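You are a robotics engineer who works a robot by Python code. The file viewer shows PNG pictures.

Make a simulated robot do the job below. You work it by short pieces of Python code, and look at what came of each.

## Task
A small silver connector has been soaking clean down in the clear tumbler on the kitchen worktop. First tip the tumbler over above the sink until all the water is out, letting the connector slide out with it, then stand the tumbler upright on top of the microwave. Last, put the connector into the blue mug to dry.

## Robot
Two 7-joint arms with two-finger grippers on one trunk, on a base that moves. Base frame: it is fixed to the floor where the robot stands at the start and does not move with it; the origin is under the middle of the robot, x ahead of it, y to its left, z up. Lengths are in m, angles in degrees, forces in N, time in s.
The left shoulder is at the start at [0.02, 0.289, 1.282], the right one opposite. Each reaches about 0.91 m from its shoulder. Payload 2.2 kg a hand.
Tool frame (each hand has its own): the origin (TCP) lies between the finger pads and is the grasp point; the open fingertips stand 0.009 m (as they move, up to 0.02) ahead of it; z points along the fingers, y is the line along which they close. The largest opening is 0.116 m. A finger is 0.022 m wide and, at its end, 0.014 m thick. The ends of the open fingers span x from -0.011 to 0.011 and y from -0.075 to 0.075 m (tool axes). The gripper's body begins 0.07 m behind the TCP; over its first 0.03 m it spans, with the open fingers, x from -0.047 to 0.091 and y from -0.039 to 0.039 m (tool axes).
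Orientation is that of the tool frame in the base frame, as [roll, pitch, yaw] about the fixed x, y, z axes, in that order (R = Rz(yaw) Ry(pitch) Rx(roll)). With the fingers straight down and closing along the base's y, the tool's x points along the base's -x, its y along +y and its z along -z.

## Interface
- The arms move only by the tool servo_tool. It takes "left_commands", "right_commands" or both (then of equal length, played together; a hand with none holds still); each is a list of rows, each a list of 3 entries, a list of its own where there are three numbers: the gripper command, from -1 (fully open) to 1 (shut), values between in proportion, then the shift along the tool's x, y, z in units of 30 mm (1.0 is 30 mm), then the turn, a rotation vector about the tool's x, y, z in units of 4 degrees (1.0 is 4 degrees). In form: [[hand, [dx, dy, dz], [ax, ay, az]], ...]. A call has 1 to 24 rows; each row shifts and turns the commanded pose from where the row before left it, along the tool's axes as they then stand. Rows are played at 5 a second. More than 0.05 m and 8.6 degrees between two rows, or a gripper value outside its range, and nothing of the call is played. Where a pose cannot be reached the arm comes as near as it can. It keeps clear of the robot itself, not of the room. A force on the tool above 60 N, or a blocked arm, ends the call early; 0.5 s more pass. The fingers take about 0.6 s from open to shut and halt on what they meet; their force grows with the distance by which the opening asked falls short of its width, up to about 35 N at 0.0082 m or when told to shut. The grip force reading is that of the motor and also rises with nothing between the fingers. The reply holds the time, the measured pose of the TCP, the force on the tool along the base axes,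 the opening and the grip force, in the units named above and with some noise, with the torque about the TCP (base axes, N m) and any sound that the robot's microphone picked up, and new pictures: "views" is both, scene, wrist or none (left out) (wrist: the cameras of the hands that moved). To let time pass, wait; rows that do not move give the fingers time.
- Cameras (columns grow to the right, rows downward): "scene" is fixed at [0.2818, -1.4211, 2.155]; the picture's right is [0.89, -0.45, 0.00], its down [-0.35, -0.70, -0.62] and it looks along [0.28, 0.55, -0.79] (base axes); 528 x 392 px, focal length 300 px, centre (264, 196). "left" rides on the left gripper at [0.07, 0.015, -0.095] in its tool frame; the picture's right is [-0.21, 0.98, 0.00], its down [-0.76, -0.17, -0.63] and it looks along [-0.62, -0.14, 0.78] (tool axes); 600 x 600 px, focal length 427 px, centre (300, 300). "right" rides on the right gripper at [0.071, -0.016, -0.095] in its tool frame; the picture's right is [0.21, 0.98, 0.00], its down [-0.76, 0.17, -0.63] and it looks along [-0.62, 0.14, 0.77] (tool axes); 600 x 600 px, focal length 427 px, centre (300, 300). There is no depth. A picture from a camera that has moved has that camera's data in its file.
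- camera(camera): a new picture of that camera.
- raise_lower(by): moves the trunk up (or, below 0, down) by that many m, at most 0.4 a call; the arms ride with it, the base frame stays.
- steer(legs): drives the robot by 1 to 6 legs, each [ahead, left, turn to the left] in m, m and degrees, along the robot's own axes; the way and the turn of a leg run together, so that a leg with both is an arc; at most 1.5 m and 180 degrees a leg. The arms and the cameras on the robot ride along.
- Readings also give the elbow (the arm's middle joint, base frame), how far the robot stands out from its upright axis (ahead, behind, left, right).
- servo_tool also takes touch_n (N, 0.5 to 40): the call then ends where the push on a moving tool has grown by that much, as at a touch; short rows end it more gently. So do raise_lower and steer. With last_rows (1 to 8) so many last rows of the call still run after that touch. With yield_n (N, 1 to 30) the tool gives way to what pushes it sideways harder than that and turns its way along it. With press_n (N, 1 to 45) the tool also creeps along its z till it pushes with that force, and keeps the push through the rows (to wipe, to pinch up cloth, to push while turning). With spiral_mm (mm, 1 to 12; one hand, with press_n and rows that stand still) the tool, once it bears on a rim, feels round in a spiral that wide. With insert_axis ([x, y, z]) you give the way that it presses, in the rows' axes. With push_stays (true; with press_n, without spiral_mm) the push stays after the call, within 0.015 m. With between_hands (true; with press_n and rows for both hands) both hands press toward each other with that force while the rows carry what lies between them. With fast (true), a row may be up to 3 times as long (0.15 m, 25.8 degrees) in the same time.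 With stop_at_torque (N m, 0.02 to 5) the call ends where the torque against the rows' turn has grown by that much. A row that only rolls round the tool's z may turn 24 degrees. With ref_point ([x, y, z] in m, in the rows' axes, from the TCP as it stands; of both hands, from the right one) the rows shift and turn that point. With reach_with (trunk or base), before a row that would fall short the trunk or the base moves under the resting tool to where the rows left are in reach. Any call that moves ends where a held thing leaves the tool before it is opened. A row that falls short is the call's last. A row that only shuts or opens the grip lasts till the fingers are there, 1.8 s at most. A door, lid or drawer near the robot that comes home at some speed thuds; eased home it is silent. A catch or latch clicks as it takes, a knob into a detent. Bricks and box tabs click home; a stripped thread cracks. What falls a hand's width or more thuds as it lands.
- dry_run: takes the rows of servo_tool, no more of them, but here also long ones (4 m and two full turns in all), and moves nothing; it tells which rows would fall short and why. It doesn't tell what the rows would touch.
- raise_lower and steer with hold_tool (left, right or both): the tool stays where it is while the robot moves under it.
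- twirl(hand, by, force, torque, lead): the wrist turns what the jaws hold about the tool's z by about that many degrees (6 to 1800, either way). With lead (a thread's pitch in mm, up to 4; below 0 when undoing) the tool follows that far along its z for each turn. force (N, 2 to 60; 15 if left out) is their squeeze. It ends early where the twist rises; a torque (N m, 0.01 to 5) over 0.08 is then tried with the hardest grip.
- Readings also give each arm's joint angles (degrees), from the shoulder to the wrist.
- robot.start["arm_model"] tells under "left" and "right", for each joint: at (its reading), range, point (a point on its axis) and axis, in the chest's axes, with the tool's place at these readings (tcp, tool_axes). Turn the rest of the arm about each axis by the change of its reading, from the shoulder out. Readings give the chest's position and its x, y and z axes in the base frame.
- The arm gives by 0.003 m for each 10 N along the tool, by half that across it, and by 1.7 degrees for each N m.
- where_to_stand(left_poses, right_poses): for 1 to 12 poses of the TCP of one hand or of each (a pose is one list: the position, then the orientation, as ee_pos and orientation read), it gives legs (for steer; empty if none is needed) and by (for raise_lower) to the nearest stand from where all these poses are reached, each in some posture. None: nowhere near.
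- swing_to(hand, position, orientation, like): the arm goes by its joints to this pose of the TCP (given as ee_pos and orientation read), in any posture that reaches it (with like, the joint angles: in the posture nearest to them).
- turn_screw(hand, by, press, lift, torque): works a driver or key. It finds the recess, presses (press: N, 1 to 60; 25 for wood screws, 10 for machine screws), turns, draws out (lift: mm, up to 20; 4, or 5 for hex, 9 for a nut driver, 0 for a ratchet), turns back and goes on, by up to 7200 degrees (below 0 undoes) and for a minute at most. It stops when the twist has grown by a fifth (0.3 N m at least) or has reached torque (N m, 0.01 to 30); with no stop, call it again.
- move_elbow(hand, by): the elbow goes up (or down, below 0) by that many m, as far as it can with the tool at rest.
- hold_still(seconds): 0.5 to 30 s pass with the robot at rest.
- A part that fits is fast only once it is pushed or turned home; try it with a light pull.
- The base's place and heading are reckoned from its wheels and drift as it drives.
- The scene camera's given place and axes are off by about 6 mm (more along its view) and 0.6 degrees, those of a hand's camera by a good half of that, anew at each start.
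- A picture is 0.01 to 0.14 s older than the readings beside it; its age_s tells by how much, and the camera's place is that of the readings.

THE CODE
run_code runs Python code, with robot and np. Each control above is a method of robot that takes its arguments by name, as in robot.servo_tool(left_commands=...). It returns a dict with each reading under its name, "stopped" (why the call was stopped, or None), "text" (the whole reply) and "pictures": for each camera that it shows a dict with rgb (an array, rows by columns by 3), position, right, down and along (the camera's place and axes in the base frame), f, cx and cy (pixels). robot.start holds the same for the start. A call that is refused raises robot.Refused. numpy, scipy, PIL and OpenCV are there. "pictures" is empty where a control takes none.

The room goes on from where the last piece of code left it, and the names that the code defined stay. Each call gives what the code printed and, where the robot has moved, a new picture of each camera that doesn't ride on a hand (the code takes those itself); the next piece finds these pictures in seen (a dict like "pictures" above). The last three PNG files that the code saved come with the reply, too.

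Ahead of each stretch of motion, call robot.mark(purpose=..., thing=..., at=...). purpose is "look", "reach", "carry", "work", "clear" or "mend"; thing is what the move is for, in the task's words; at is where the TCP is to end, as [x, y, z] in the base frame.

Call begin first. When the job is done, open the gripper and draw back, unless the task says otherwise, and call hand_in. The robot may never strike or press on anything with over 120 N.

Request:
begin()

```text
The code runs in /workdir/runs/start0.
time: 0.0
left_ee_pos: [0.5122, 0.1929, 1.2908]
left_orientation: [-179.9, 0.1, -180.0]
left_force: [-0.1, 0.5, 0.1]
left_moment: [-0.03, -0.03, -0.01]
left_width: 0.1145
left_finger_force: 0.0
left_joint angles: [151.4, 10.9, 28.4, 89.3, -23.4, -70.5, 29.6]
left_elbow: [0.2175, 0.3441, 1.5825]
right_ee_pos: [0.3402, -0.2137, 1.2182]
right_orientation: [180.0, 0.0, -180.0]
right_force: [-0.4, 0.4, -0.5]
right_moment: [0.02, 0.0, 0.0]
right_width: 0.1145
right_finger_force: 0.1
right_joint angles: [168.8, 16.9, 25.1, 129.6, -26.5, -50.1, 40.6]
right_elbow: [0.1146, -0.3828, 1.6224]
trunk travel left (down, up): [-0.425, 0.065]
robot x, y, heading: [0.0007, -0.0013, 0.0]
stands out: [0.564, 0.275, 0.416, 0.455]
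chest position: [0.0038, 0.0005, 1.281]
chest axes: [[1.0, 0.0, -0.0033], [0.0, 1.0, 0.0002], [0.0033, -0.0002, 1.0]]
at 0 s; pictures: scene
```

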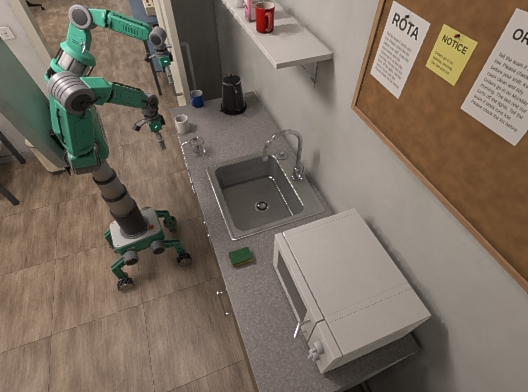

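```python
from PIL import Image
import json
print(robot.start.keys())
print(robot.start['text'])
print(robot.start['arm_model'])
P={}
for c in ['scene','left','right']:
    r=robot.camera(camera=c)
    p=r['pictures'][c]; P[c]=p
    print(c,{k:v for k,v in p.items() if k!='rgb'})
    im=Image.fromarray(p['rgb'])
    if c=='scene': im=im.resize((1584,1176),Image.LANCZOS)
    im.save(f'{c}.png')
```

```text
dict_keys(['stopped', 'text', 'time', 'left_ee_pos', 'left_orientation', 'left_force', 'left_moment', 'left_width', 'left_finger_force', 'left_joint angles', 'left_elbow', 'right_ee_pos', 'right_orientation', 'right_force', 'right_moment', 'right_width', 'right_finger_force', 'right_joint angles', 'right_elbow', 'trunk travel left (down, up)', 'robot x, y, heading', 'stands out', 'chest position', 'chest axes', 'pictures', 'arm_model'])
time: 0.0
left_ee_pos: [0.5122, 0.1929, 1.2908]
left_orientation: [-179.9, 0.1, -180.0]
left_force: [-0.1, 0.5, 0.1]
left_moment: [-0.03, -0.03, -0.01]
left_width: 0.1145
left_finger_force: 0.0
left_joint angles: [151.4, 10.9, 28.4, 89.3, -23.4, -70.5, 29.6]
left_elbow: [0.2175, 0.3441, 1.5825]
right_ee_pos: [0.3402, -0.2137, 1.2182]
right_orientation: [180.0, 0.0, -180.0]
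right_force: [-0.4, 0.4, -0.5]
right_moment: [0.02, 0.0, 0.0]
right_width: 0.1145
right_finger_force: 0.1
right_joint angles: [168.8, 16.9, 25.1, 129.6, -26.5, -50.1, 40.6]
right_elbow: [0.1146, -0.3828, 1.6224]
trunk travel left (down, up): [-0.425, 0.065]
robot x, y, heading: [0.0007, -0.0013, 0.0]
stands out: [0.564, 0.275, 0.416, 0.455]
chest position: [0.0038, 0.0005, 1.281]
chest axes: [[1.0, 0.0, -0.0033], [0.0, 1.0, 0.0002], [0.0033, -0.0002, 1.0]]
{'left': {'at': [151.39, 10.92, 28.43, 89.28, -23.44, -70.55, 29.56], 'range': [[-66.0, 170.0], [-23.0, 147.0], [-147.0, 147.0], [2.0, 144.0], [-164.0, 164.0], [-115.0, 115.0], [-172.0, 172.0]], 'point': [[0.0158, 0.2159, 0.001], [0.0158, 0.2889, 0.001], [0.0668, 0.3096, 0.0953], [0.2114, 0.3433, 0.3047], [0.3141, 0.2994, 0.2966], [0.5019, 0.1931, 0.2216], [0.5023, 0.1931, 0.1666]], 'axis': [[0.0, -1.0, 0.0002], [-0.8795, 0.0001, 0.4759], [-0.4673, -0.1897, -0.8635], [0.3394, 0.8634, -0.3733], [-0.8221, 0.4651, 0.3282], [-0.4932, -0.8699, -0.0026], [-0.0057, 0.0003, 1.0]], 'slides': [False, False, False, False, False, False, False], 'tcp': [0.5031, 0.1931, 0.014], 'tool_axes': [[-1.0, -0.0001, -0.0057], [-0.0001, 1.0, -0.0003], [0.0057, -0.0003, -1.0]]}, 'right': {'at': [168.77, 16.94, 25.15, 129.59, -26.51, -50.09, 40.58], 'range': [[-66.0, 170.0], [-23.0, 147.0], [-147.0, 147.0], [2.0, 144.0], [-164.0, 164.0], [-115.0, 115.0], [-172.0, 172.0]], 'point': [[0.0158, -0.2153, 0.0011], [0.0158, -0.2883, 0.0012], [0.0358, -0.3201, 0.1037], [0.111, -0.3815, 0.3413], [0.1966, -0.3268, 0.2943], [0.3305, -0.2128, 0.1484], [0.3308, -0.2129, 0.0934]], 'axis': [[0.0, -1.0, 0.0002], [0.9815, 0.0, -0.1915], [0.1832, -0.2911, 0.939], [-0.3666, 0.866, 0.34], [0.5862, 0.4988, -0.6385], [0.6505, -0.7595, 0.0039], [0.0056, -0.0003, -1.0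]], 'slides': [False, False, False, False, False, False, False], 'tcp': [0.3317, -0.2129, -0.0592], 'tool_axes': [[-1.0, -0.0001, -0.0056], [0.0, 1.0, -0.0004], [0.0056, -0.0003, -1.0]]}}
scene {'position': array([ 0.2818, -1.4211,  2.155 ]), 'right': array([ 0.8947, -0.4466,  0.    ]), 'down': array([-0.3508, -0.7029, -0.6188]), 'along': array([ 0.2763,  0.5536, -0.7856]), 'f': 299.6, 'cx': 264.0, 'cy': 196.0, 'age_s': 0.105}
left {'position': array([0.4395, 0.2074, 1.3845]), 'right': array([2.135e-01, 9.769e-01, 4.000e-04]), 'down': array([ 0.7577, -0.1658,  0.6313]), 'along': array([ 0.6168, -0.1344, -0.7755]), 'f': 427.0, 'cx': 300.0, 'cy': 300.0, 'age_s': 0.026}
right {'position': array([ 0.2688, -0.2294,  1.314 ]), 'right': array([-2.143e-01,  9.768e-01, -8.000e-04]), 'down': array([0.7572, 0.1667, 0.6315]), 'along': array([ 0.617 ,  0.1348, -0.7753]), 'f': 427.0, 'cx': 300.0, 'cy': 300.0, 'age_s': 0.041}
at 0 s; pictures: scene.png, left.png, right.png
```

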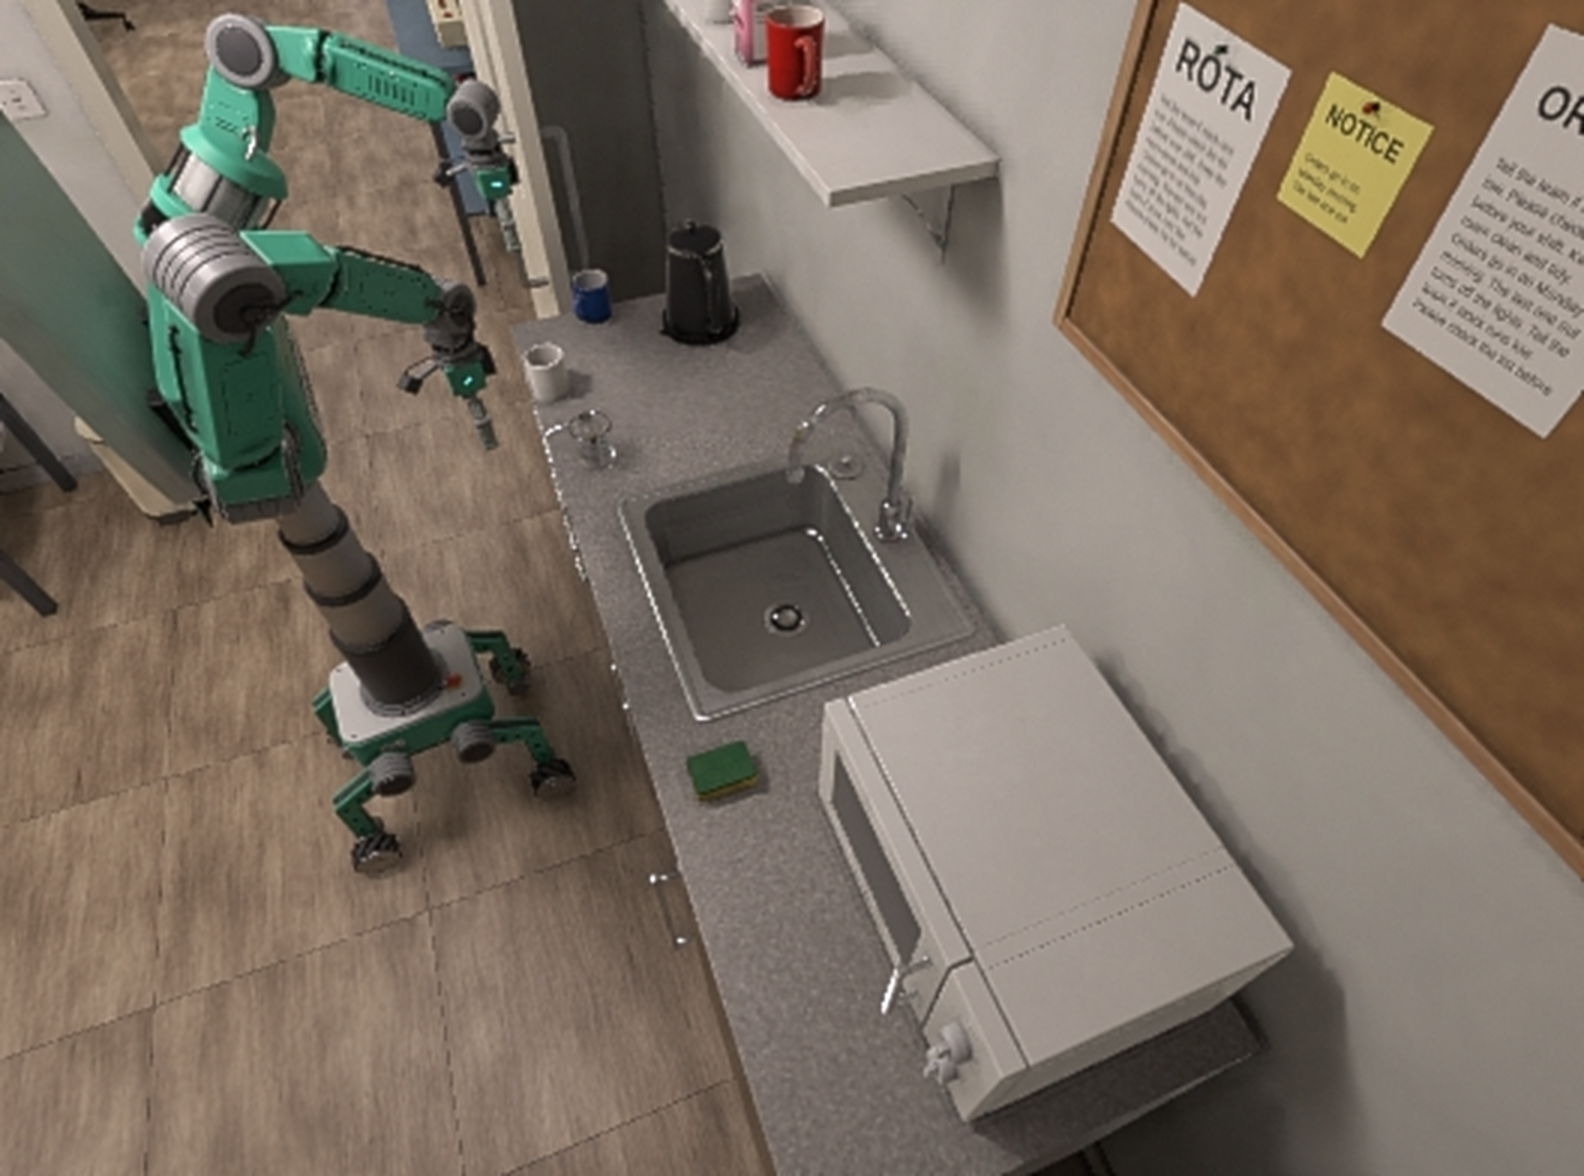

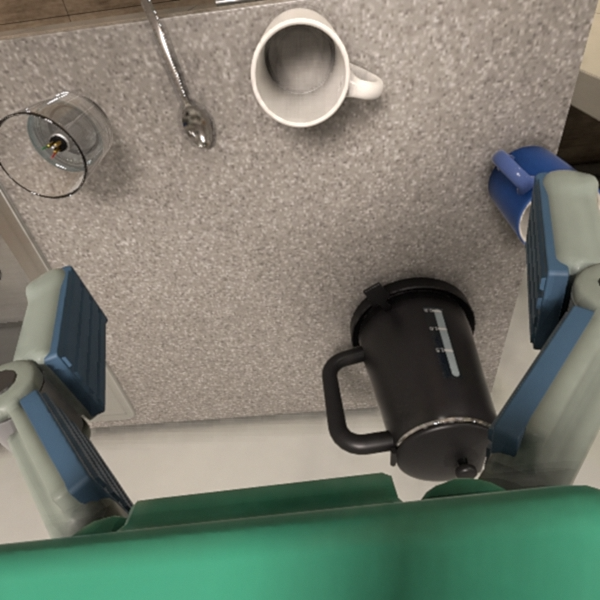

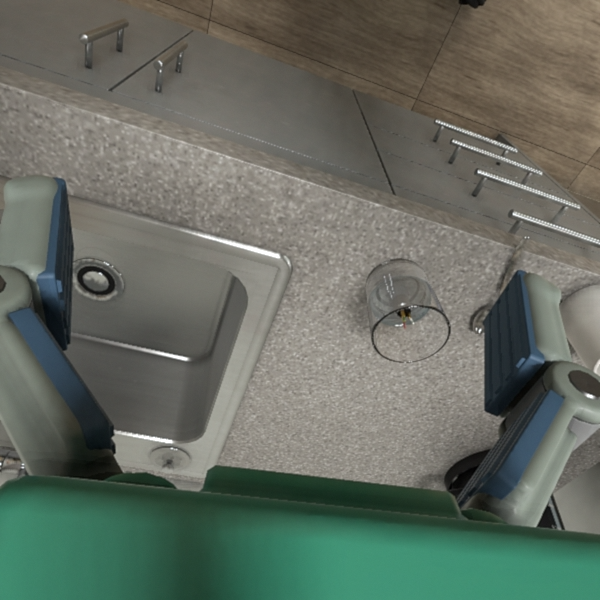

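```python
def crop(p,box,s,name):
    im=Image.fromarray(p['rgb'] if isinstance(p,dict) else p).crop(box); im=im.resize((int(im.width*s),int(im.height*s)),Image.BICUBIC); im.save(name); return im
crop(P['left'],(0,60,150,220),7,'a.png')
crop(P['right'],(340,230,500,390),7,'b.png')
crop(P['scene'],(160,70,260,180),10,'c.png')
```

```text
at 0 s; pictures: a.png, b.png, c.png
```

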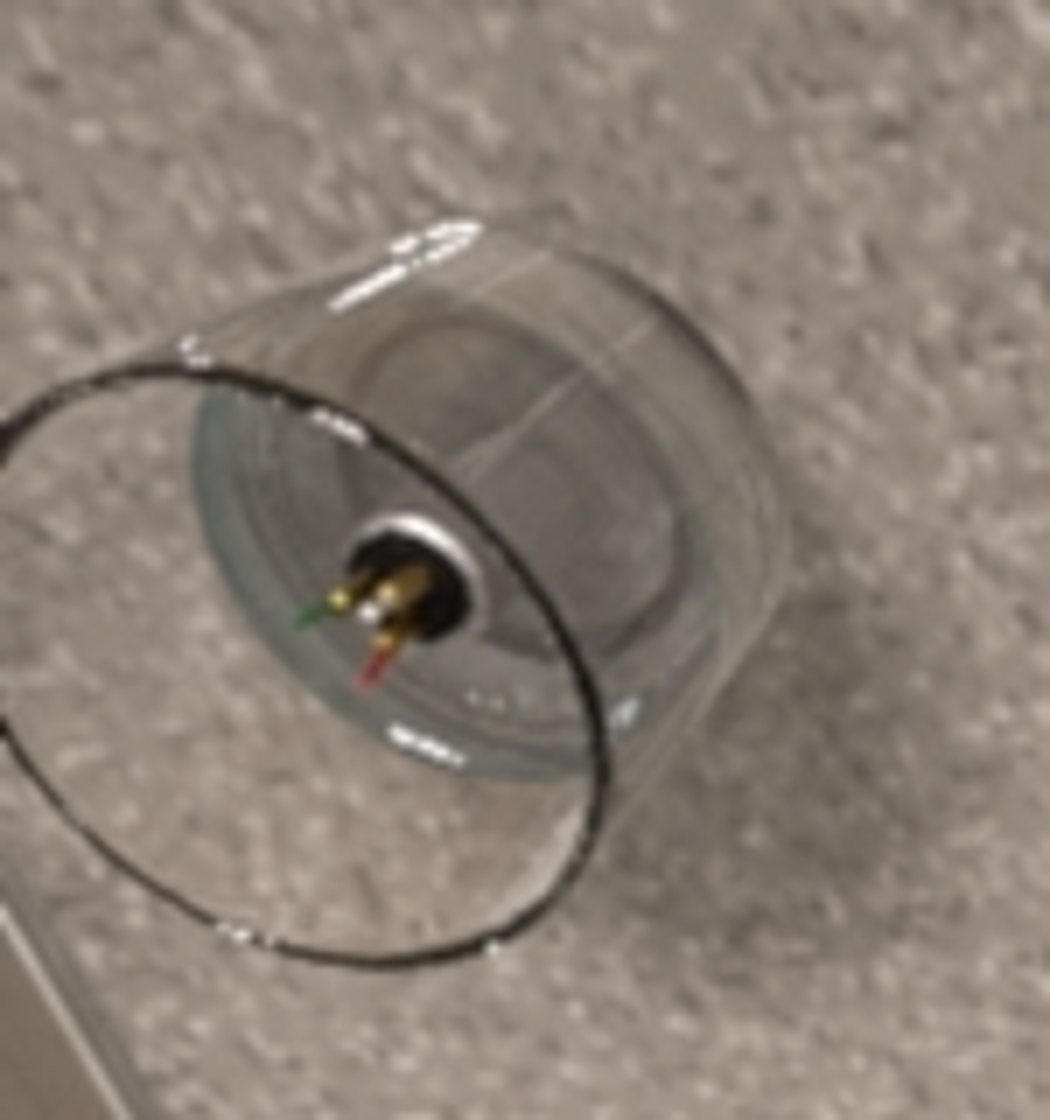

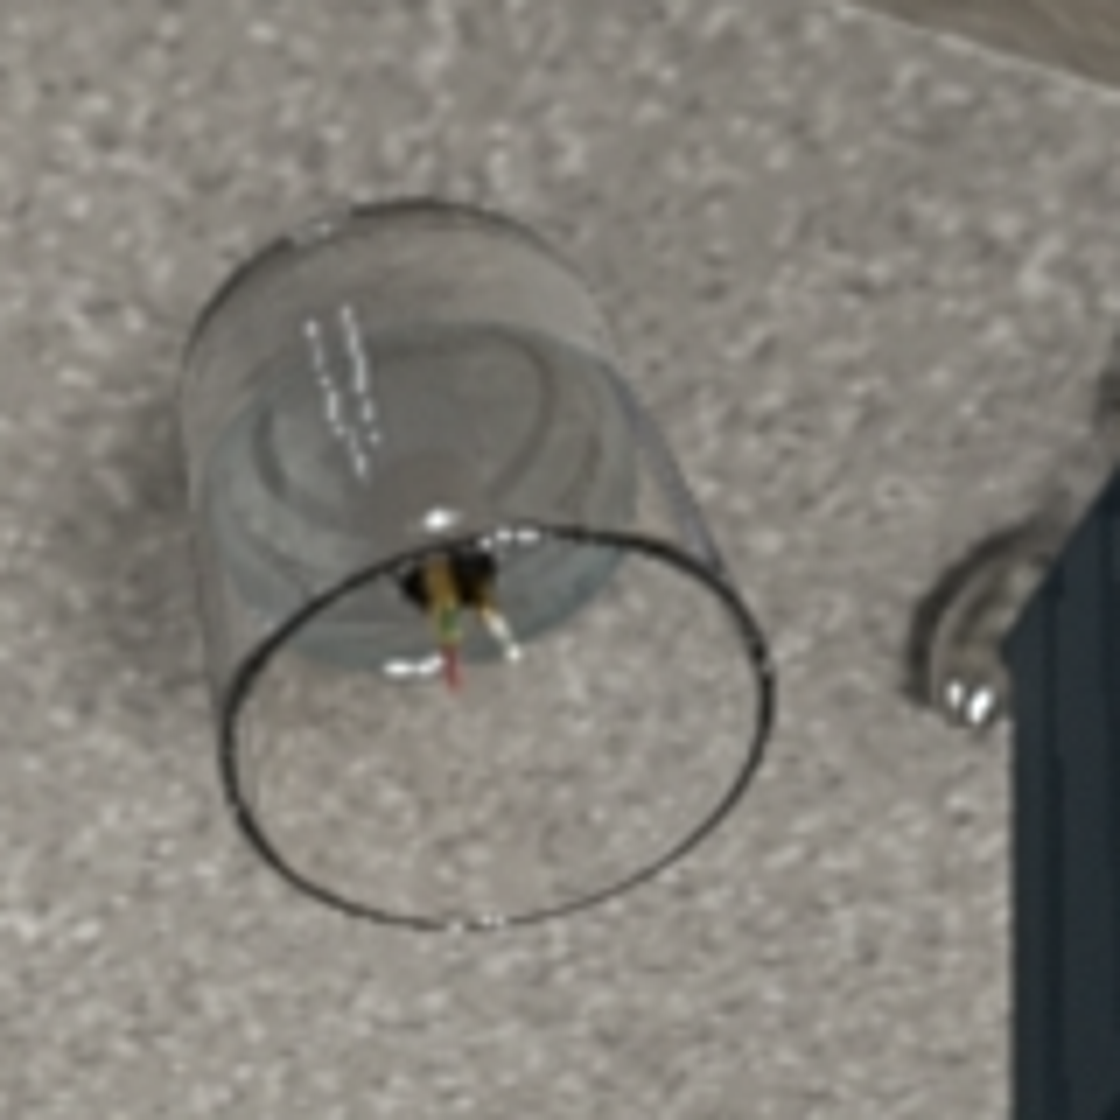

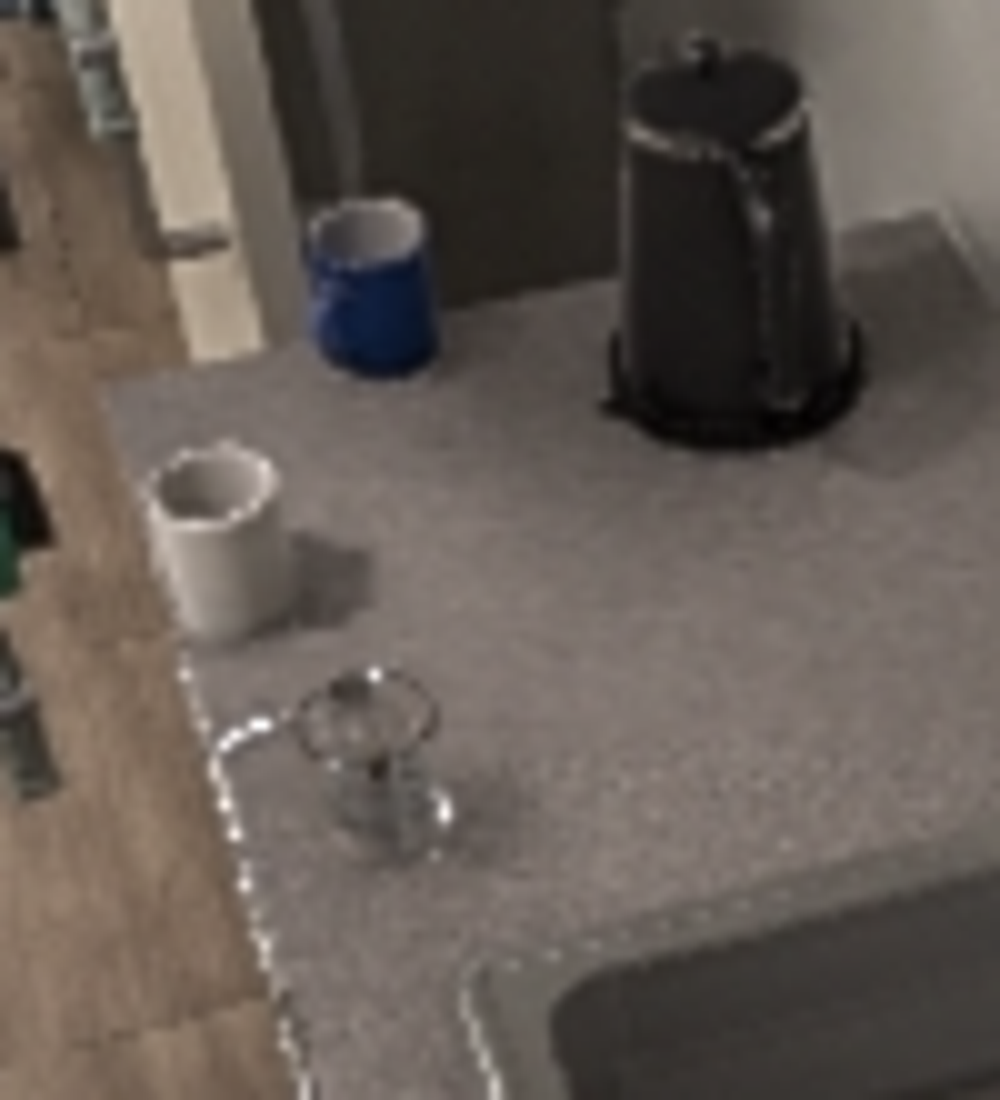

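```python
from scipy.spatial.transform import Rotation as Rot
from scipy.optimize import least_squares
import cv2
np.set_printoptions(precision=4,suppress=True)
def ray(p,u,v):
    d=p['along']+p['right']*(u-p['cx'])/p['f']+p['down']*(v-p['cy'])/p['f']
    return p['position'],d/np.linalg.norm(d)
def proj(p,X):
    d=np.asarray(X,float)-p['position']; z=d@p['along']
    return np.stack([p['cx']+p['f']*(d@p['right'])/z,p['cy']+p['f']*(d@p['down'])/z],-1)
def onz(p,u,v,z):
    o,d=ray(p,u,v); return o+d*(z-o[2])/d[2]
def tri(*obs):
    A=np.zeros((3,3));b=np.zeros(3)
    for p,u,v in obs:
        o,d=ray(p,u,v);M=np.eye(3)-np.outer(d,d);A+=M;b+=M@o
    X=np.linalg.solve(A,b)
    return X,[ (proj(p,X)-[u,v]).round(1).tolist() for p,u,v in obs]
L,R,S=P['left'],P['right'],P['scene']
def cL(x,y): return (L,x/7,60+y/7)
def cR(x,y): return (R,340+x/7,230+y/7)
def cS(x,y): return (S,160+x/10,70+y/10)
print('red tip',tri(cL(367,686),cR(453,688)))
print('green tip',tri(cL(297,627),cR(450,625)))
print('white tip',tri(cL(368,612),cR(516,658)))
print('black center',tri(cL(410,585),cR(450,578),cS(378,768)))
# rim fit
rimL=[(0,455),(50,400),(160,370),(250,385),(340,423),(420,470),(500,545),(570,640),(603,740),(595,830),(555,895),(490,945),(380,965),(240,932),(130,870),(50,790),(0,720)]
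rimR=[(226,750),(245,680),(320,605),(420,550),(520,530),(620,535),(700,570),(755,640),(768,700),(745,775),(680,850),(580,905),(480,923),(380,918),(290,878),(240,815)]
rimS=[(298,722),(320,685),(375,672),(420,688),(438,718),(420,748),(375,765),(320,755)]
def fitcirc(obs,x0):
    def res(x):
        out=[]
        for p,u,v in obs:
            X=onz(p,u,v,x[2]); dist=np.linalg.norm(X-p['position'])
            out.append((np.hypot(X[0]-x[0],X[1]-x[1])-x[3])/dist*p['f'])
        return out
    s=least_squares(res,x0); return s.x,np.std(s.fun)
print(fitcirc([cL(*q) for q in rimL]+[cR(*q) for q in rimR],[.55,0,1,.04]))
print(fitcirc([cL(*q) for q in rimL]+[cR(*q) for q in rimR]+[cS(*q) for q in rimS],[.55,0,1,.04]))
botL=[(520,225),(580,258),(650,300),(720,370),(765,450),(790,530),(775,600)]
botR=[(185,370),(215,305),(280,245),(350,212),(430,200),(500,215),(560,260),(600,310)]
print(fitcirc([cL(*q) for q in botL]+[cR(*q) for q in botR],[.55,0,.9,.04]))
wL=[(215,385),(192,460),(215,560),(290,660),(400,745),(520,778),(590,772),(720,600),(700,500),(620,385),(520,315),(420,290)]
wR=[(205,480),(240,400),(330,340),(450,320),(560,340),(620,400),(635,480),(600,590),(520,650),(420,675),(300,660),(230,580)]
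print(fitcirc([cL(*q) for q in wL]+[cR(*q) for q in wR],[.55,0,.9,.04]))
crop(R,(0,150,330,500),3.5,'a.png')
crop(S,(190,120,340,260),8,'b.png')
crop(S,(220,190,440,392),5,'c.png')
```

```text
red tip (array([ 0.5401, -0.0563,  0.9855]), [[-0.4, 3.5], [1.9, -2.6]])
green tip (array([ 0.5303, -0.0609,  0.9844]), [[-0.2, 2.6], [1.4, -1.9]])
white tip (array([ 0.5312, -0.0499,  0.9866]), [[-0.4, 4.0], [2.1, -2.8]])
black center (array([ 0.5314, -0.06  ,  0.9561]), [[-1.5, -0.8], [-3.2, -11.6], [0.9, -2.2]])
(array([ 0.5344, -0.0546,  1.0025,  0.039 ]), np.float64(2.491442871022272))
(array([ 0.5347, -0.0549,  1.0019,  0.0391]), np.float64(2.838349013873364))
(array([ 0.5353, -0.0546,  0.915 ,  0.0343]), np.float64(2.072799365837514))
(array([ 0.5354, -0.0546,  0.9477,  0.0358]), np.float64(2.9967041723900363))
at 0 s; pictures: a.png, b.png, c.png
```

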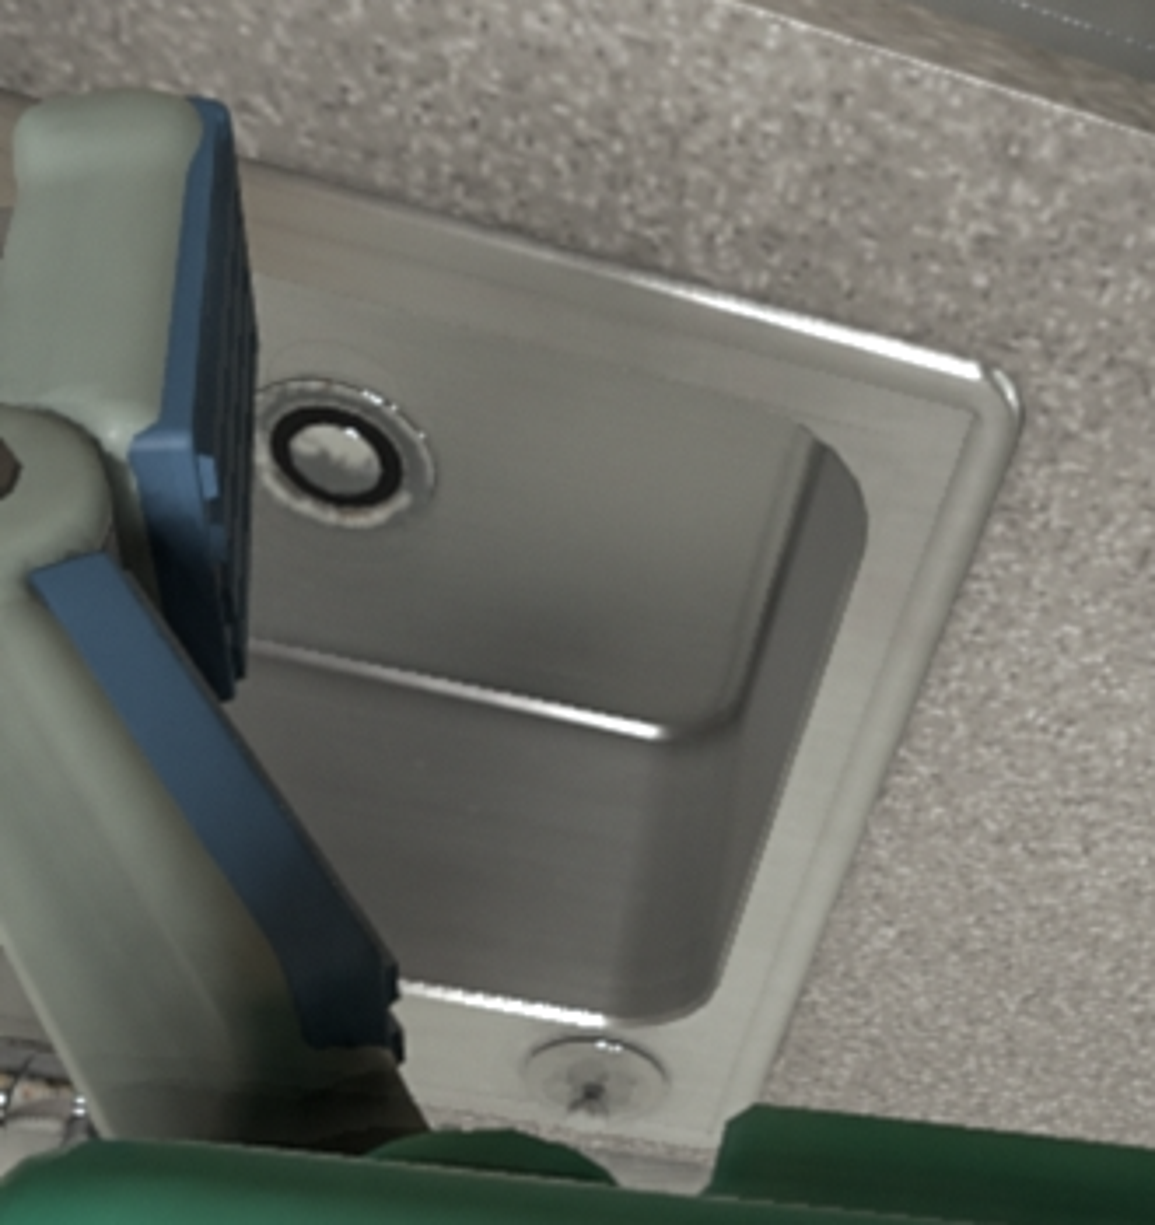

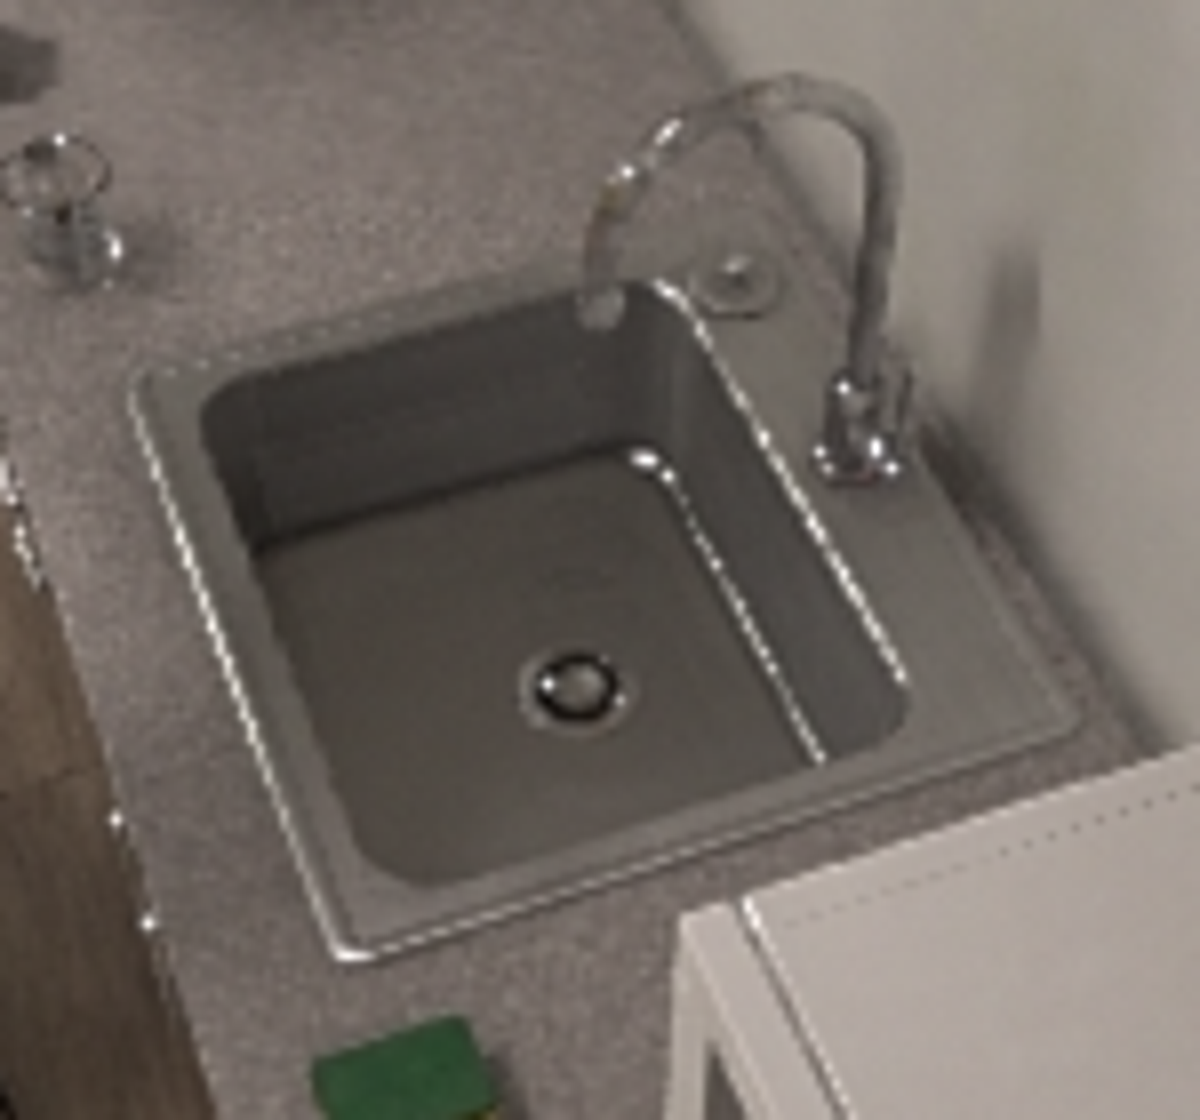

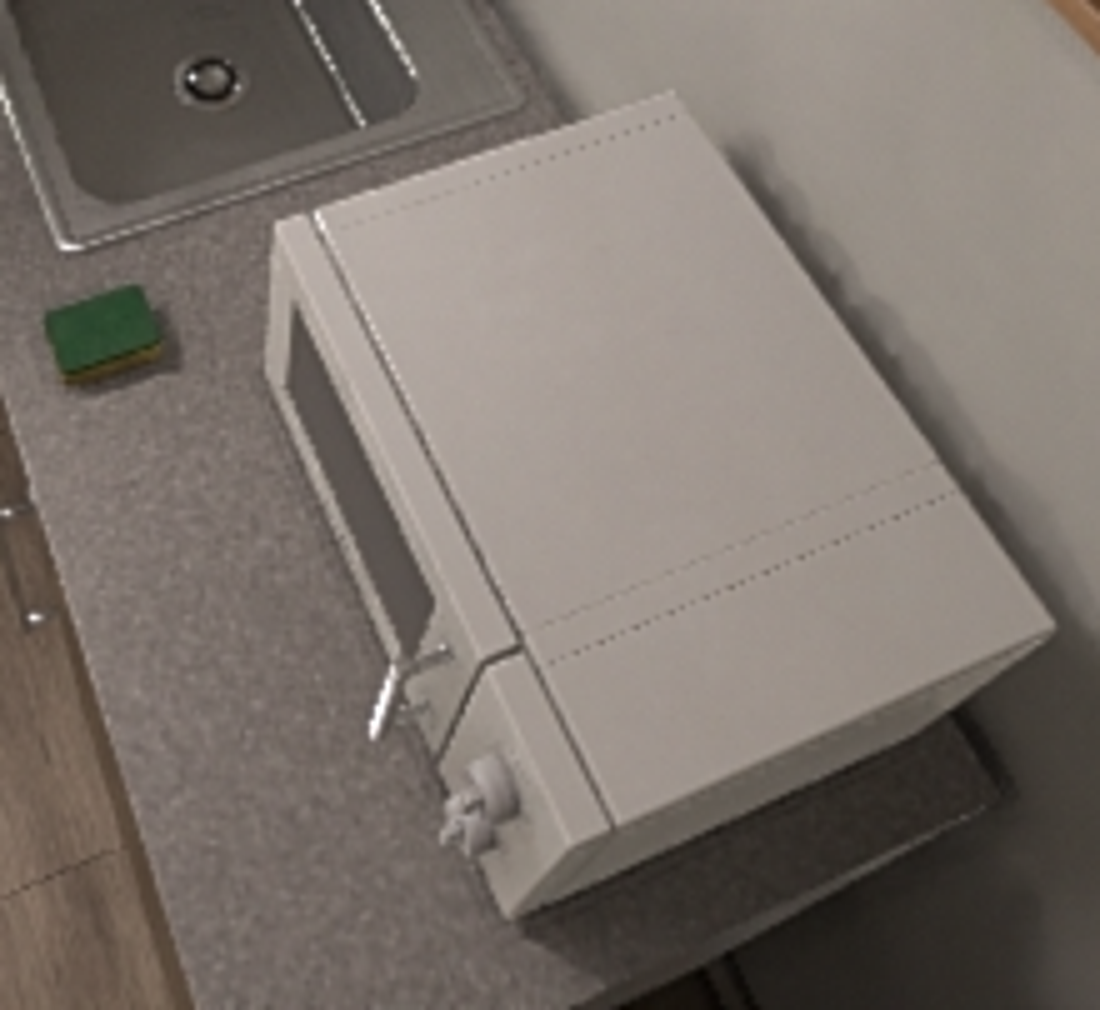

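```python
def sR(x,y): return (R,x/3.5,150+y/3.5)
def sS(x,y): return (S,190+x/8,120+y/8)
def mS(x,y): return (S,220+x/5,190+y/5)
print('drain',tri(sR(336,457),sS(578,686)))
print('sink corner',tri(sR(1012,378),sS(135,375)))
print('plug',tri(sR(595,1075),sS(735,287)))
print('spoon',tri((L,200,140),cR(968,700)))
for z in (0.905,0.915):
  print('z',z)
  for n,q in dict(FL=(135,375),FR=(340,960),BR=(1085,725),inFL=(200,410),inFL2=(235,378),inFR=(365,850),inFR2=(440,885),inBR=(908,690),inBR2=(880,740),inBL=(680,295),inBL2=(630,282),tap=(857,465),edge1=(0,450),edge2=(220,1115),wall=(1130,745)).items():
    print(n,onz(*sS(*q),z))
  for n,q in dict(FL=(1012,378),inF=(780,415),inF2=(280,275),inL=(865,520),inL2=(715,990),inB=(610,1020),inB2=(400,990),edge=(730,0),edge2=(1150,135)).items():
    print('R',n,onz(*sR(*q),z))
  for n,q in dict(mwFLb=(267,375),mwFRb=(513,918),sponge=(110,360)).items():
    print(n,onz(*mS(*q),z))
for z in (1.15,1.17,1.19,1.21):
  print(z,[onz(*mS(*q),z) for q in [(277,222),(575,845),(1055,628),(675,92)]])
for z in (.74,.76,.78):
  print(z,[onz(*sS(*q),z) for q in [(260,550),(620,450),(680,490),(820,760)]],[onz(*sR(*q),z) for q in [(660,735),(260,645),(740,680),(800,450)]])
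```

```text
drain (array([ 0.7485, -0.475 ,  0.7367]), [[-1.7, -6.0], [0.9, -1.5]])
sink corner (array([ 0.5318, -0.1869,  0.8972]), [[-1.8, -7.6], [0.7, -1.3]])
plug (array([ 0.9579, -0.3091,  0.9129]), [[-2.6, -6.9], [0.4, -2.0]])
spoon (array([0.5733, 0.0675, 0.9233]), [[-0.7, 5.0], [2.8, -3.2]])
z 0.905
FL [ 0.5227 -0.2027  0.905 ]
FR [ 0.4682 -0.7118  0.905 ]
BR [ 0.9609 -0.7662  0.905 ]
inFL [ 0.5523 -0.2558  0.905 ]
inFL2 [ 0.5859 -0.2376  0.905 ]
inFR [ 0.5119 -0.6474  0.905 ]
inFR2 [ 0.5429 -0.6909  0.905 ]
inBR [ 0.8741 -0.6918  0.905 ]
inBR2 [ 0.8376 -0.7177  0.905 ]
inBL [ 0.9114 -0.3055  0.905 ]
inBL2 [ 0.8845 -0.2768  0.905 ]
tap [ 0.9432 -0.5092  0.905 ]
edge1 [ 0.4134 -0.2291  0.905 ]
edge2 [ 0.368  -0.7743  0.905 ]
wall [ 0.9777 -0.792   0.905 ]
R FL [ 0.5364 -0.1837  0.905 ]
R inF [ 0.5675 -0.2563  0.905 ]
R inF2 [ 0.5478 -0.4135  0.905 ]
R inL [ 0.6061 -0.2224  0.905 ]
R inL2 [ 0.9054 -0.2522  0.905 ]
R inB [ 0.9416 -0.2999  0.905 ]
R inB2 [ 0.9375 -0.3978  0.905 ]
R edge [ 0.4316 -0.2839  0.905 ]
R edge2 [ 0.445  -0.1612  0.905 ]
mwFLb [ 0.5829 -0.9124  0.905 ]
mwFRb [ 0.5458 -1.3673  0.905 ]
sponge [ 0.4626 -0.836   0.905 ]
z 0.915
FL [ 0.5208 -0.2125  0.915 ]
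FR [ 0.4667 -0.7175  0.915 ]
BR [ 0.9555 -0.7714  0.915 ]
inFL [ 0.5502 -0.2651  0.915 ]
inFL2 [ 0.5835 -0.2471  0.915 ]
inFR [ 0.5101 -0.6536  0.915 ]
inFR2 [ 0.5408 -0.6967  0.915 ]
inBR [ 0.8693 -0.6977  0.915 ]
inBR2 [ 0.8332 -0.7234  0.915 ]
inBL [ 0.9063 -0.3145  0.915 ]
inBL2 [ 0.8797 -0.2859  0.915 ]
tap [ 0.9379 -0.5165  0.915 ]
edge1 [ 0.4124 -0.2386  0.915 ]
edge2 [ 0.3674 -0.7795  0.915 ]
wall [ 0.9722 -0.797   0.915 ]
R FL [ 0.5299 -0.1848  0.915 ]
R inF [ 0.5602 -0.2556  0.915 ]
R inF2 [ 0.541 -0.409  0.915]
R inL [ 0.5978 -0.2226  0.915 ]
R inL2 [ 0.8898 -0.2517  0.915 ]
R inB [ 0.9251 -0.2982  0.915 ]
R inB2 [ 0.9212 -0.3937  0.915 ]
R edge [ 0.4276 -0.2826  0.915 ]
R edge2 [ 0.4407 -0.1629  0.915 ]
mwFLb [ 0.5805 -0.9165  0.915 ]
mwFRb [ 0.5436 -1.3678  0.915 ]
sponge [ 0.4611 -0.8407  0.915 ]
1.15 [array([ 0.5902, -0.9023,  1.15  ]), array([ 0.5482, -1.3626,  1.15  ]), array([ 0.8998, -1.3977,  1.15  ]), array([ 0.9428, -0.9393,  1.15  ])]
1.17 [array([ 0.584 , -0.9126,  1.17  ]), array([ 0.5429, -1.3637,  1.17  ]), array([ 0.8875, -1.3981,  1.17  ]), array([ 0.9296, -0.9489,  1.17  ])]
1.19 [array([ 0.5779, -0.9229,  1.19  ]), array([ 0.5376, -1.3649,  1.19  ]), array([ 0.8752, -1.3986,  1.19  ]), array([ 0.9165, -0.9585,  1.19  ])]
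1.21 [array([ 0.5718, -0.9332,  1.21  ]), array([ 0.5323, -1.3661,  1.21  ]), array([ 0.8629, -1.3991,  1.21  ]), array([ 0.9033, -0.9681,  1.21  ])]
0.74 [array([ 0.5772, -0.2598,  0.74  ]), array([ 0.8705, -0.2912,  0.74  ]), array([ 0.8935, -0.3496,  0.74  ]), array([ 0.8636, -0.6208,  0.74  ])] [array([ 0.9205, -0.3103,  0.74  ]), array([ 0.8958, -0.5212,  0.74  ]), array([ 0.8673, -0.2703,  0.74  ]), array([ 0.7062, -0.2557,  0.74  ])]
0.76 [array([ 0.573 , -0.2762,  0.76  ]), array([ 0.8622, -0.3072,  0.76  ]), array([ 0.8848, -0.3648,  0.76  ]), array([ 0.8554, -0.6321,  0.76  ])] [array([ 0.8978, -0.3074,  0.76  ]), array([ 0.874, -0.511,  0.76 ]), array([ 0.8465, -0.2688,  0.76  ]), array([ 0.691 , -0.2548,  0.76  ])]
0.78 [array([ 0.5688, -0.2926,  0.78  ]), array([ 0.8539, -0.3232,  0.78  ]), array([ 0.8762, -0.3799,  0.78  ]), array([ 0.8472, -0.6434,  0.78  ])] [array([ 0.8751, -0.3046,  0.78  ]), array([ 0.8521, -0.5009,  0.78  ]), array([ 0.8256, -0.2674,  0.78  ]), array([ 0.6757, -0.2539,  0.78  ])]
at 0 s; pictures: none, as the robot has not moved
```

```python
crop(S,(120,45,190,160),9,'a.png')
crop(L,(460,110,600,270),7,'b.png')
crop(L,(0,330,200,480),5,'c.png')
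AM=robot.start['arm_model']
def fk(h,q,chest=np.array([0.0038,0.0005,1.281]),CA=None):
    m=AM[h]; Rr=np.eye(3); t=np.zeros(3); pts=[];axs=[]
    for i in range(7):
        p=np.array(m['point'][i]);a=np.array(m['axis'][i]);a=a/np.linalg.norm(a)
        pts.append(Rr@p+t);axs.append(Rr@a)
        Ri=Rot.from_rotvec(a*np.radians(q[i]-m['at'][i])).as_matrix()
        t=t+Rr@(p-Ri@p); Rr=Rr@Ri
    T=Rr@np.array(m['tcp'])+t; A=Rr@np.array(m['tool_axes']).T
    if CA is None: CA=np.array(robot.start['chest axes']).T
    return CA@T+chest,CA@A,np.array(pts)@CA.T+chest,np.array(axs)@CA.T
print(fk('right',AM['right']['at'])[:3])
def RM(o): return Rot.from_euler('xyz',o,degrees=True).as_matrix()
def EU(Rm): return Rot.from_matrix(Rm).as_euler('xyz',degrees=True)
for h in ('left','right'):
    print(proj(S,np.array(robot.start[h+'_ee_pos'])))
```

```text
(array([ 0.3353, -0.2124,  1.2207]), array([[-1.    , -0.    ,  0.0023],
       [-0.0001,  1.    , -0.0001],
       [-0.0023, -0.0002, -1.    ]]), array([[ 0.0196, -0.2148,  1.282 ],
       [ 0.0196, -0.2878,  1.2821],
       [ 0.0399, -0.3196,  1.3845],
       [ 0.1159, -0.3811,  1.6219],
       [ 0.2014, -0.3264,  1.5746],
       [ 0.3348, -0.2123,  1.4283],
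       [ 0.3349, -0.2124,  1.3733]]))
[169.753   71.3799]
[161.2916 134.9462]
at 0 s; pictures: a.png, b.png, c.png
```

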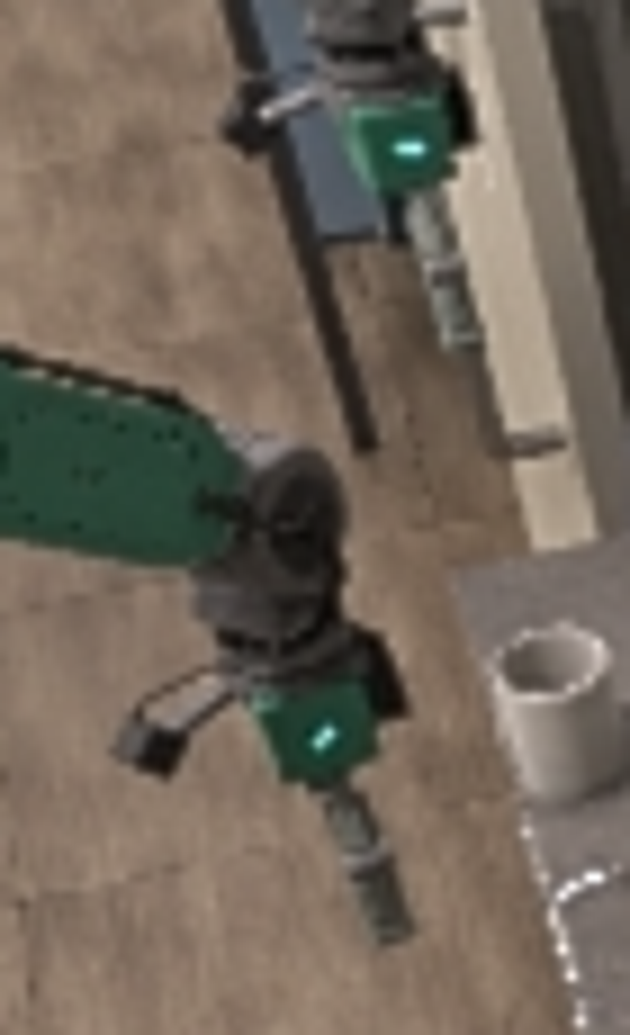

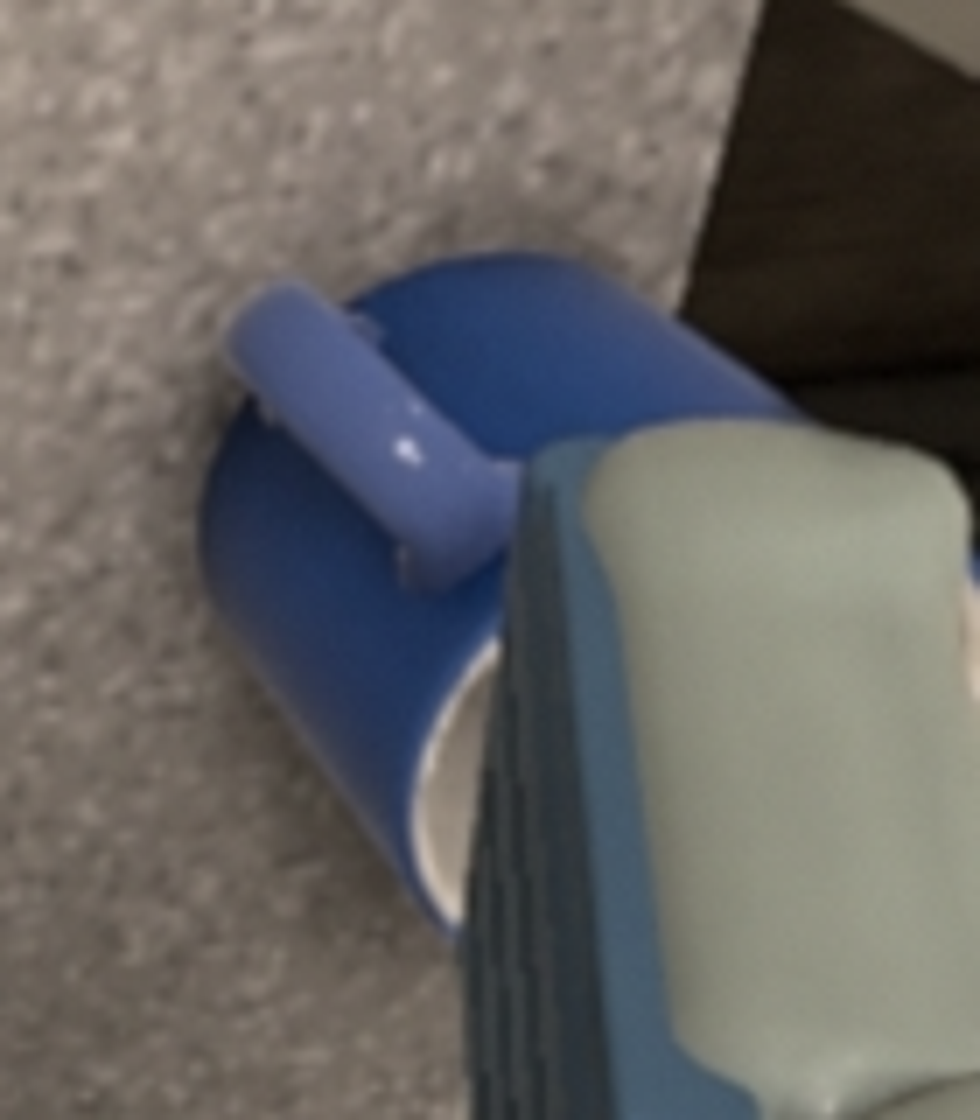

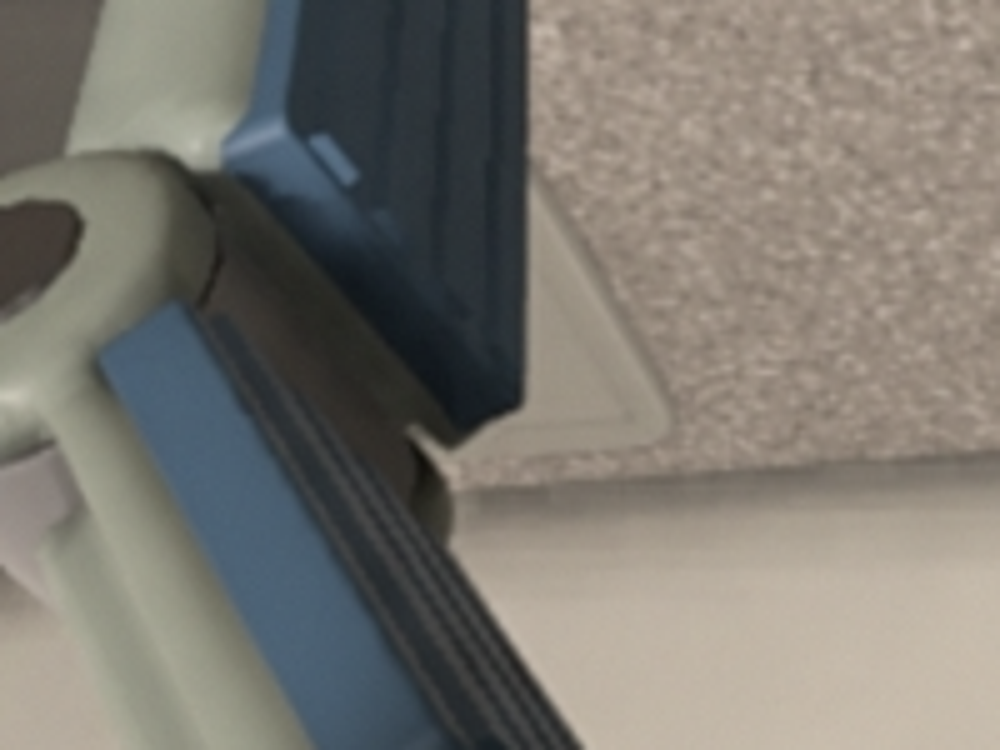

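```python
def adj(p,x):
    Rr=Rot.from_rotvec(x[3:6]).as_matrix(); q=dict(p)
    q['position']=p['position']+x[:3]
    for k in ('right','down','along'): q[k]=Rr@p[k]
    return q
key=lambda o:('L' if o[0] is L else 'R' if o[0] is R else 'S',o[1],o[2])
pts={'red':[cL(367,686),cR(453,688)],'white':[cL(368,612),cR(516,658)],'green':[cL(297,627),cR(450,625)],
 'drain':[sR(336,457),sS(578,686)],'plug':[sR(595,1075),sS(735,287)],'corner':[sR(1015,378),sS(135,372)],
 'knob':[(L,466,470),cS(703,48)]}
pts={k:[key(o) for o in v] for k,v in pts.items()}
circ={'rim':[key(cL(*q)) for q in rimL]+[key(cR(*q)) for q in rimR]+[key(cS(*q)) for q in rimS],
 'wmug':[('L',252,75),('L',268,35),('L',300,19),('L',335,35),('L',351,72),('L',338,108),('L',302,127),('L',266,112)]+[key(cS(*q)) for q in [(147,490),(170,455),(220,443),(265,455),(281,480),(262,512),(215,528),(170,520)]]}
edge=[key(sR(730,0)),key(sR(1150,135)),('R',0,83),('R',590,272),('L',0,40),('L',130,23),('L',270,3),key(sS(0,450)),key(sS(220,1115)),key(mS(195,1005)),key(cS(105,385))]
names=list(pts)
def cams(x): return {'L':adj(L,x[0:6]),'R':adj(R,x[6:12]),'S':adj(S,x[12:18])}
def res(x):
    C=cams(x); out=[]
    for i,(sp,sa) in enumerate([(.002,.2),(.002,.2),(.005,.45)]):
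        out+=list(x[6*i:6*i+3]/sp/1.5)+list(x[6*i+3:6*i+6]/np.radians(sa)/1.5)
    k=18
    for n in names:
        for c,u,v in pts[n]: out+=list((proj(C[c],x[k:k+3])-[u,v])/0.8)
        k+=3
    for n in circ:
        y=x[k:k+4];k+=4
        for c,u,v in circ[n]:
            X=onz(C[c],u,v,y[2]); out.append((np.hypot(X[0]-y[0],X[1]-y[1])-y[3])/np.linalg.norm(X-C[c]['position'])*C[c]['f']/1.0)
    y=x[k:k+3]
    for c,u,v in edge:
        X=onz(C[c],u,v,y[2]); out.append((X[0]-y[0]-y[1]*X[1])/np.linalg.norm(X-C[c]['position'])*C[c]['f']/1.5)
    return np.array(out)
x0=np.r_[np.zeros(18),np.concatenate([tri(*[({'L':L,'R':R,'S':S}[c],u,v) for c,u,v in pts[n]])[0] for n in names]),[.535,-.055,1,.039],[.5,.2,1,.04],[.46,.1,.91]]
s=least_squares(res,x0); x=s.x
print(np.std(s.fun)); 
for i in range(3): print(x[6*i:6*i+3]*1000,np.degrees(x[6*i+3:6*i+6]))
for i,n in enumerate(names): print(n,x[18+3*i:21+3*i])
print(x[18+3*len(names):]); print(s.fun.round(1))
C=cams(x); XC=x[:18].copy()
La,Ra,Sa=C['L'],C['R'],C['S']
f=lambda o:(C[key(o)[0]],o[1],o[2])
print('bot',fitcirc([f(cL(*q)) for q in botL]+[f(cR(*q)) for q in botR],[.55,0,.9,.04]))
print('water',fitcirc([f(cL(*q)) for q in wL]+[f(cR(*q)) for q in wR],[.55,0,.9,.04]))
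```

```text
0.4155174494878714
[ 1.8505 -0.3254  0.4375] [ 0.0726 -0.1338  0.0583]
[-1.8172 -0.1081 -0.7975] [-0.0214  0.2228  0.1596]
[-0.2078  2.7094  2.2502] [ 0.4342 -0.1918 -0.3091]
red [ 0.541  -0.0559  0.9826]
white [ 0.532  -0.0495  0.9837]
green [ 0.5313 -0.0605  0.9815]
drain [ 0.7498 -0.4684  0.7431]
plug [ 0.966  -0.3017  0.9148]
corner [ 0.5317 -0.1824  0.9051]
knob [0.9036 0.2905 1.1444]
[ 0.5349 -0.0552  0.9997  0.0391  0.5193  0.1919  1.0023  0.0396  0.4538
  0.1037  0.9135]
[ 0.6 -0.1  0.1  0.2 -0.4  0.2 -0.6 -0.  -0.3 -0.1  0.7  0.5 -0.   0.4
  0.3  0.6 -0.3 -0.5 -0.   0.1  0.1 -0.1 -0.1  0.5  0.3 -0.5  0.2 -1.
 -0.6  0.9  0.   0.  -0.   0.1 -0.1 -0.2  0.1 -0.6  0.1  0.3 -0.7  1.1
  0.   0.  -0.   0.1 -0.6  0.2  0.7  0.3 -0.3 -0.  -0.1  0.6  0.7  0.1
 -0.6 -0.4 -0.1  0.   0.5  0.1  0.3 -0.3  0.1 -0.8 -0.1  0.1  0.6  0.2
 -0.7 -0.6 -0.6 -0.2  0.5  0.1  0.4  0.1 -0.5  0.2  0.6  0.  -0.4  0.2
  0.6  0.6  0.2  0.2 -0.7  0.2 -0.4  0.8 -0.5 -0.5  0.5  0.3  0.8  0.5
  0.1  0.2  0.6  0.6  0.2 -0.   0.2 -0.2  0.1 -0.   0.3 -0.2 -0.8  0.1
  0.3  0.1]
bot (array([ 0.5505, -0.0359,  0.8639,  0.0294]), np.float64(8.06344532812141))
water (array([ 0.5354, -0.0551,  0.9448,  0.0359]), np.float64(1.195745348910297))
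at 0 s; pictures: none, as the robot has not moved
```

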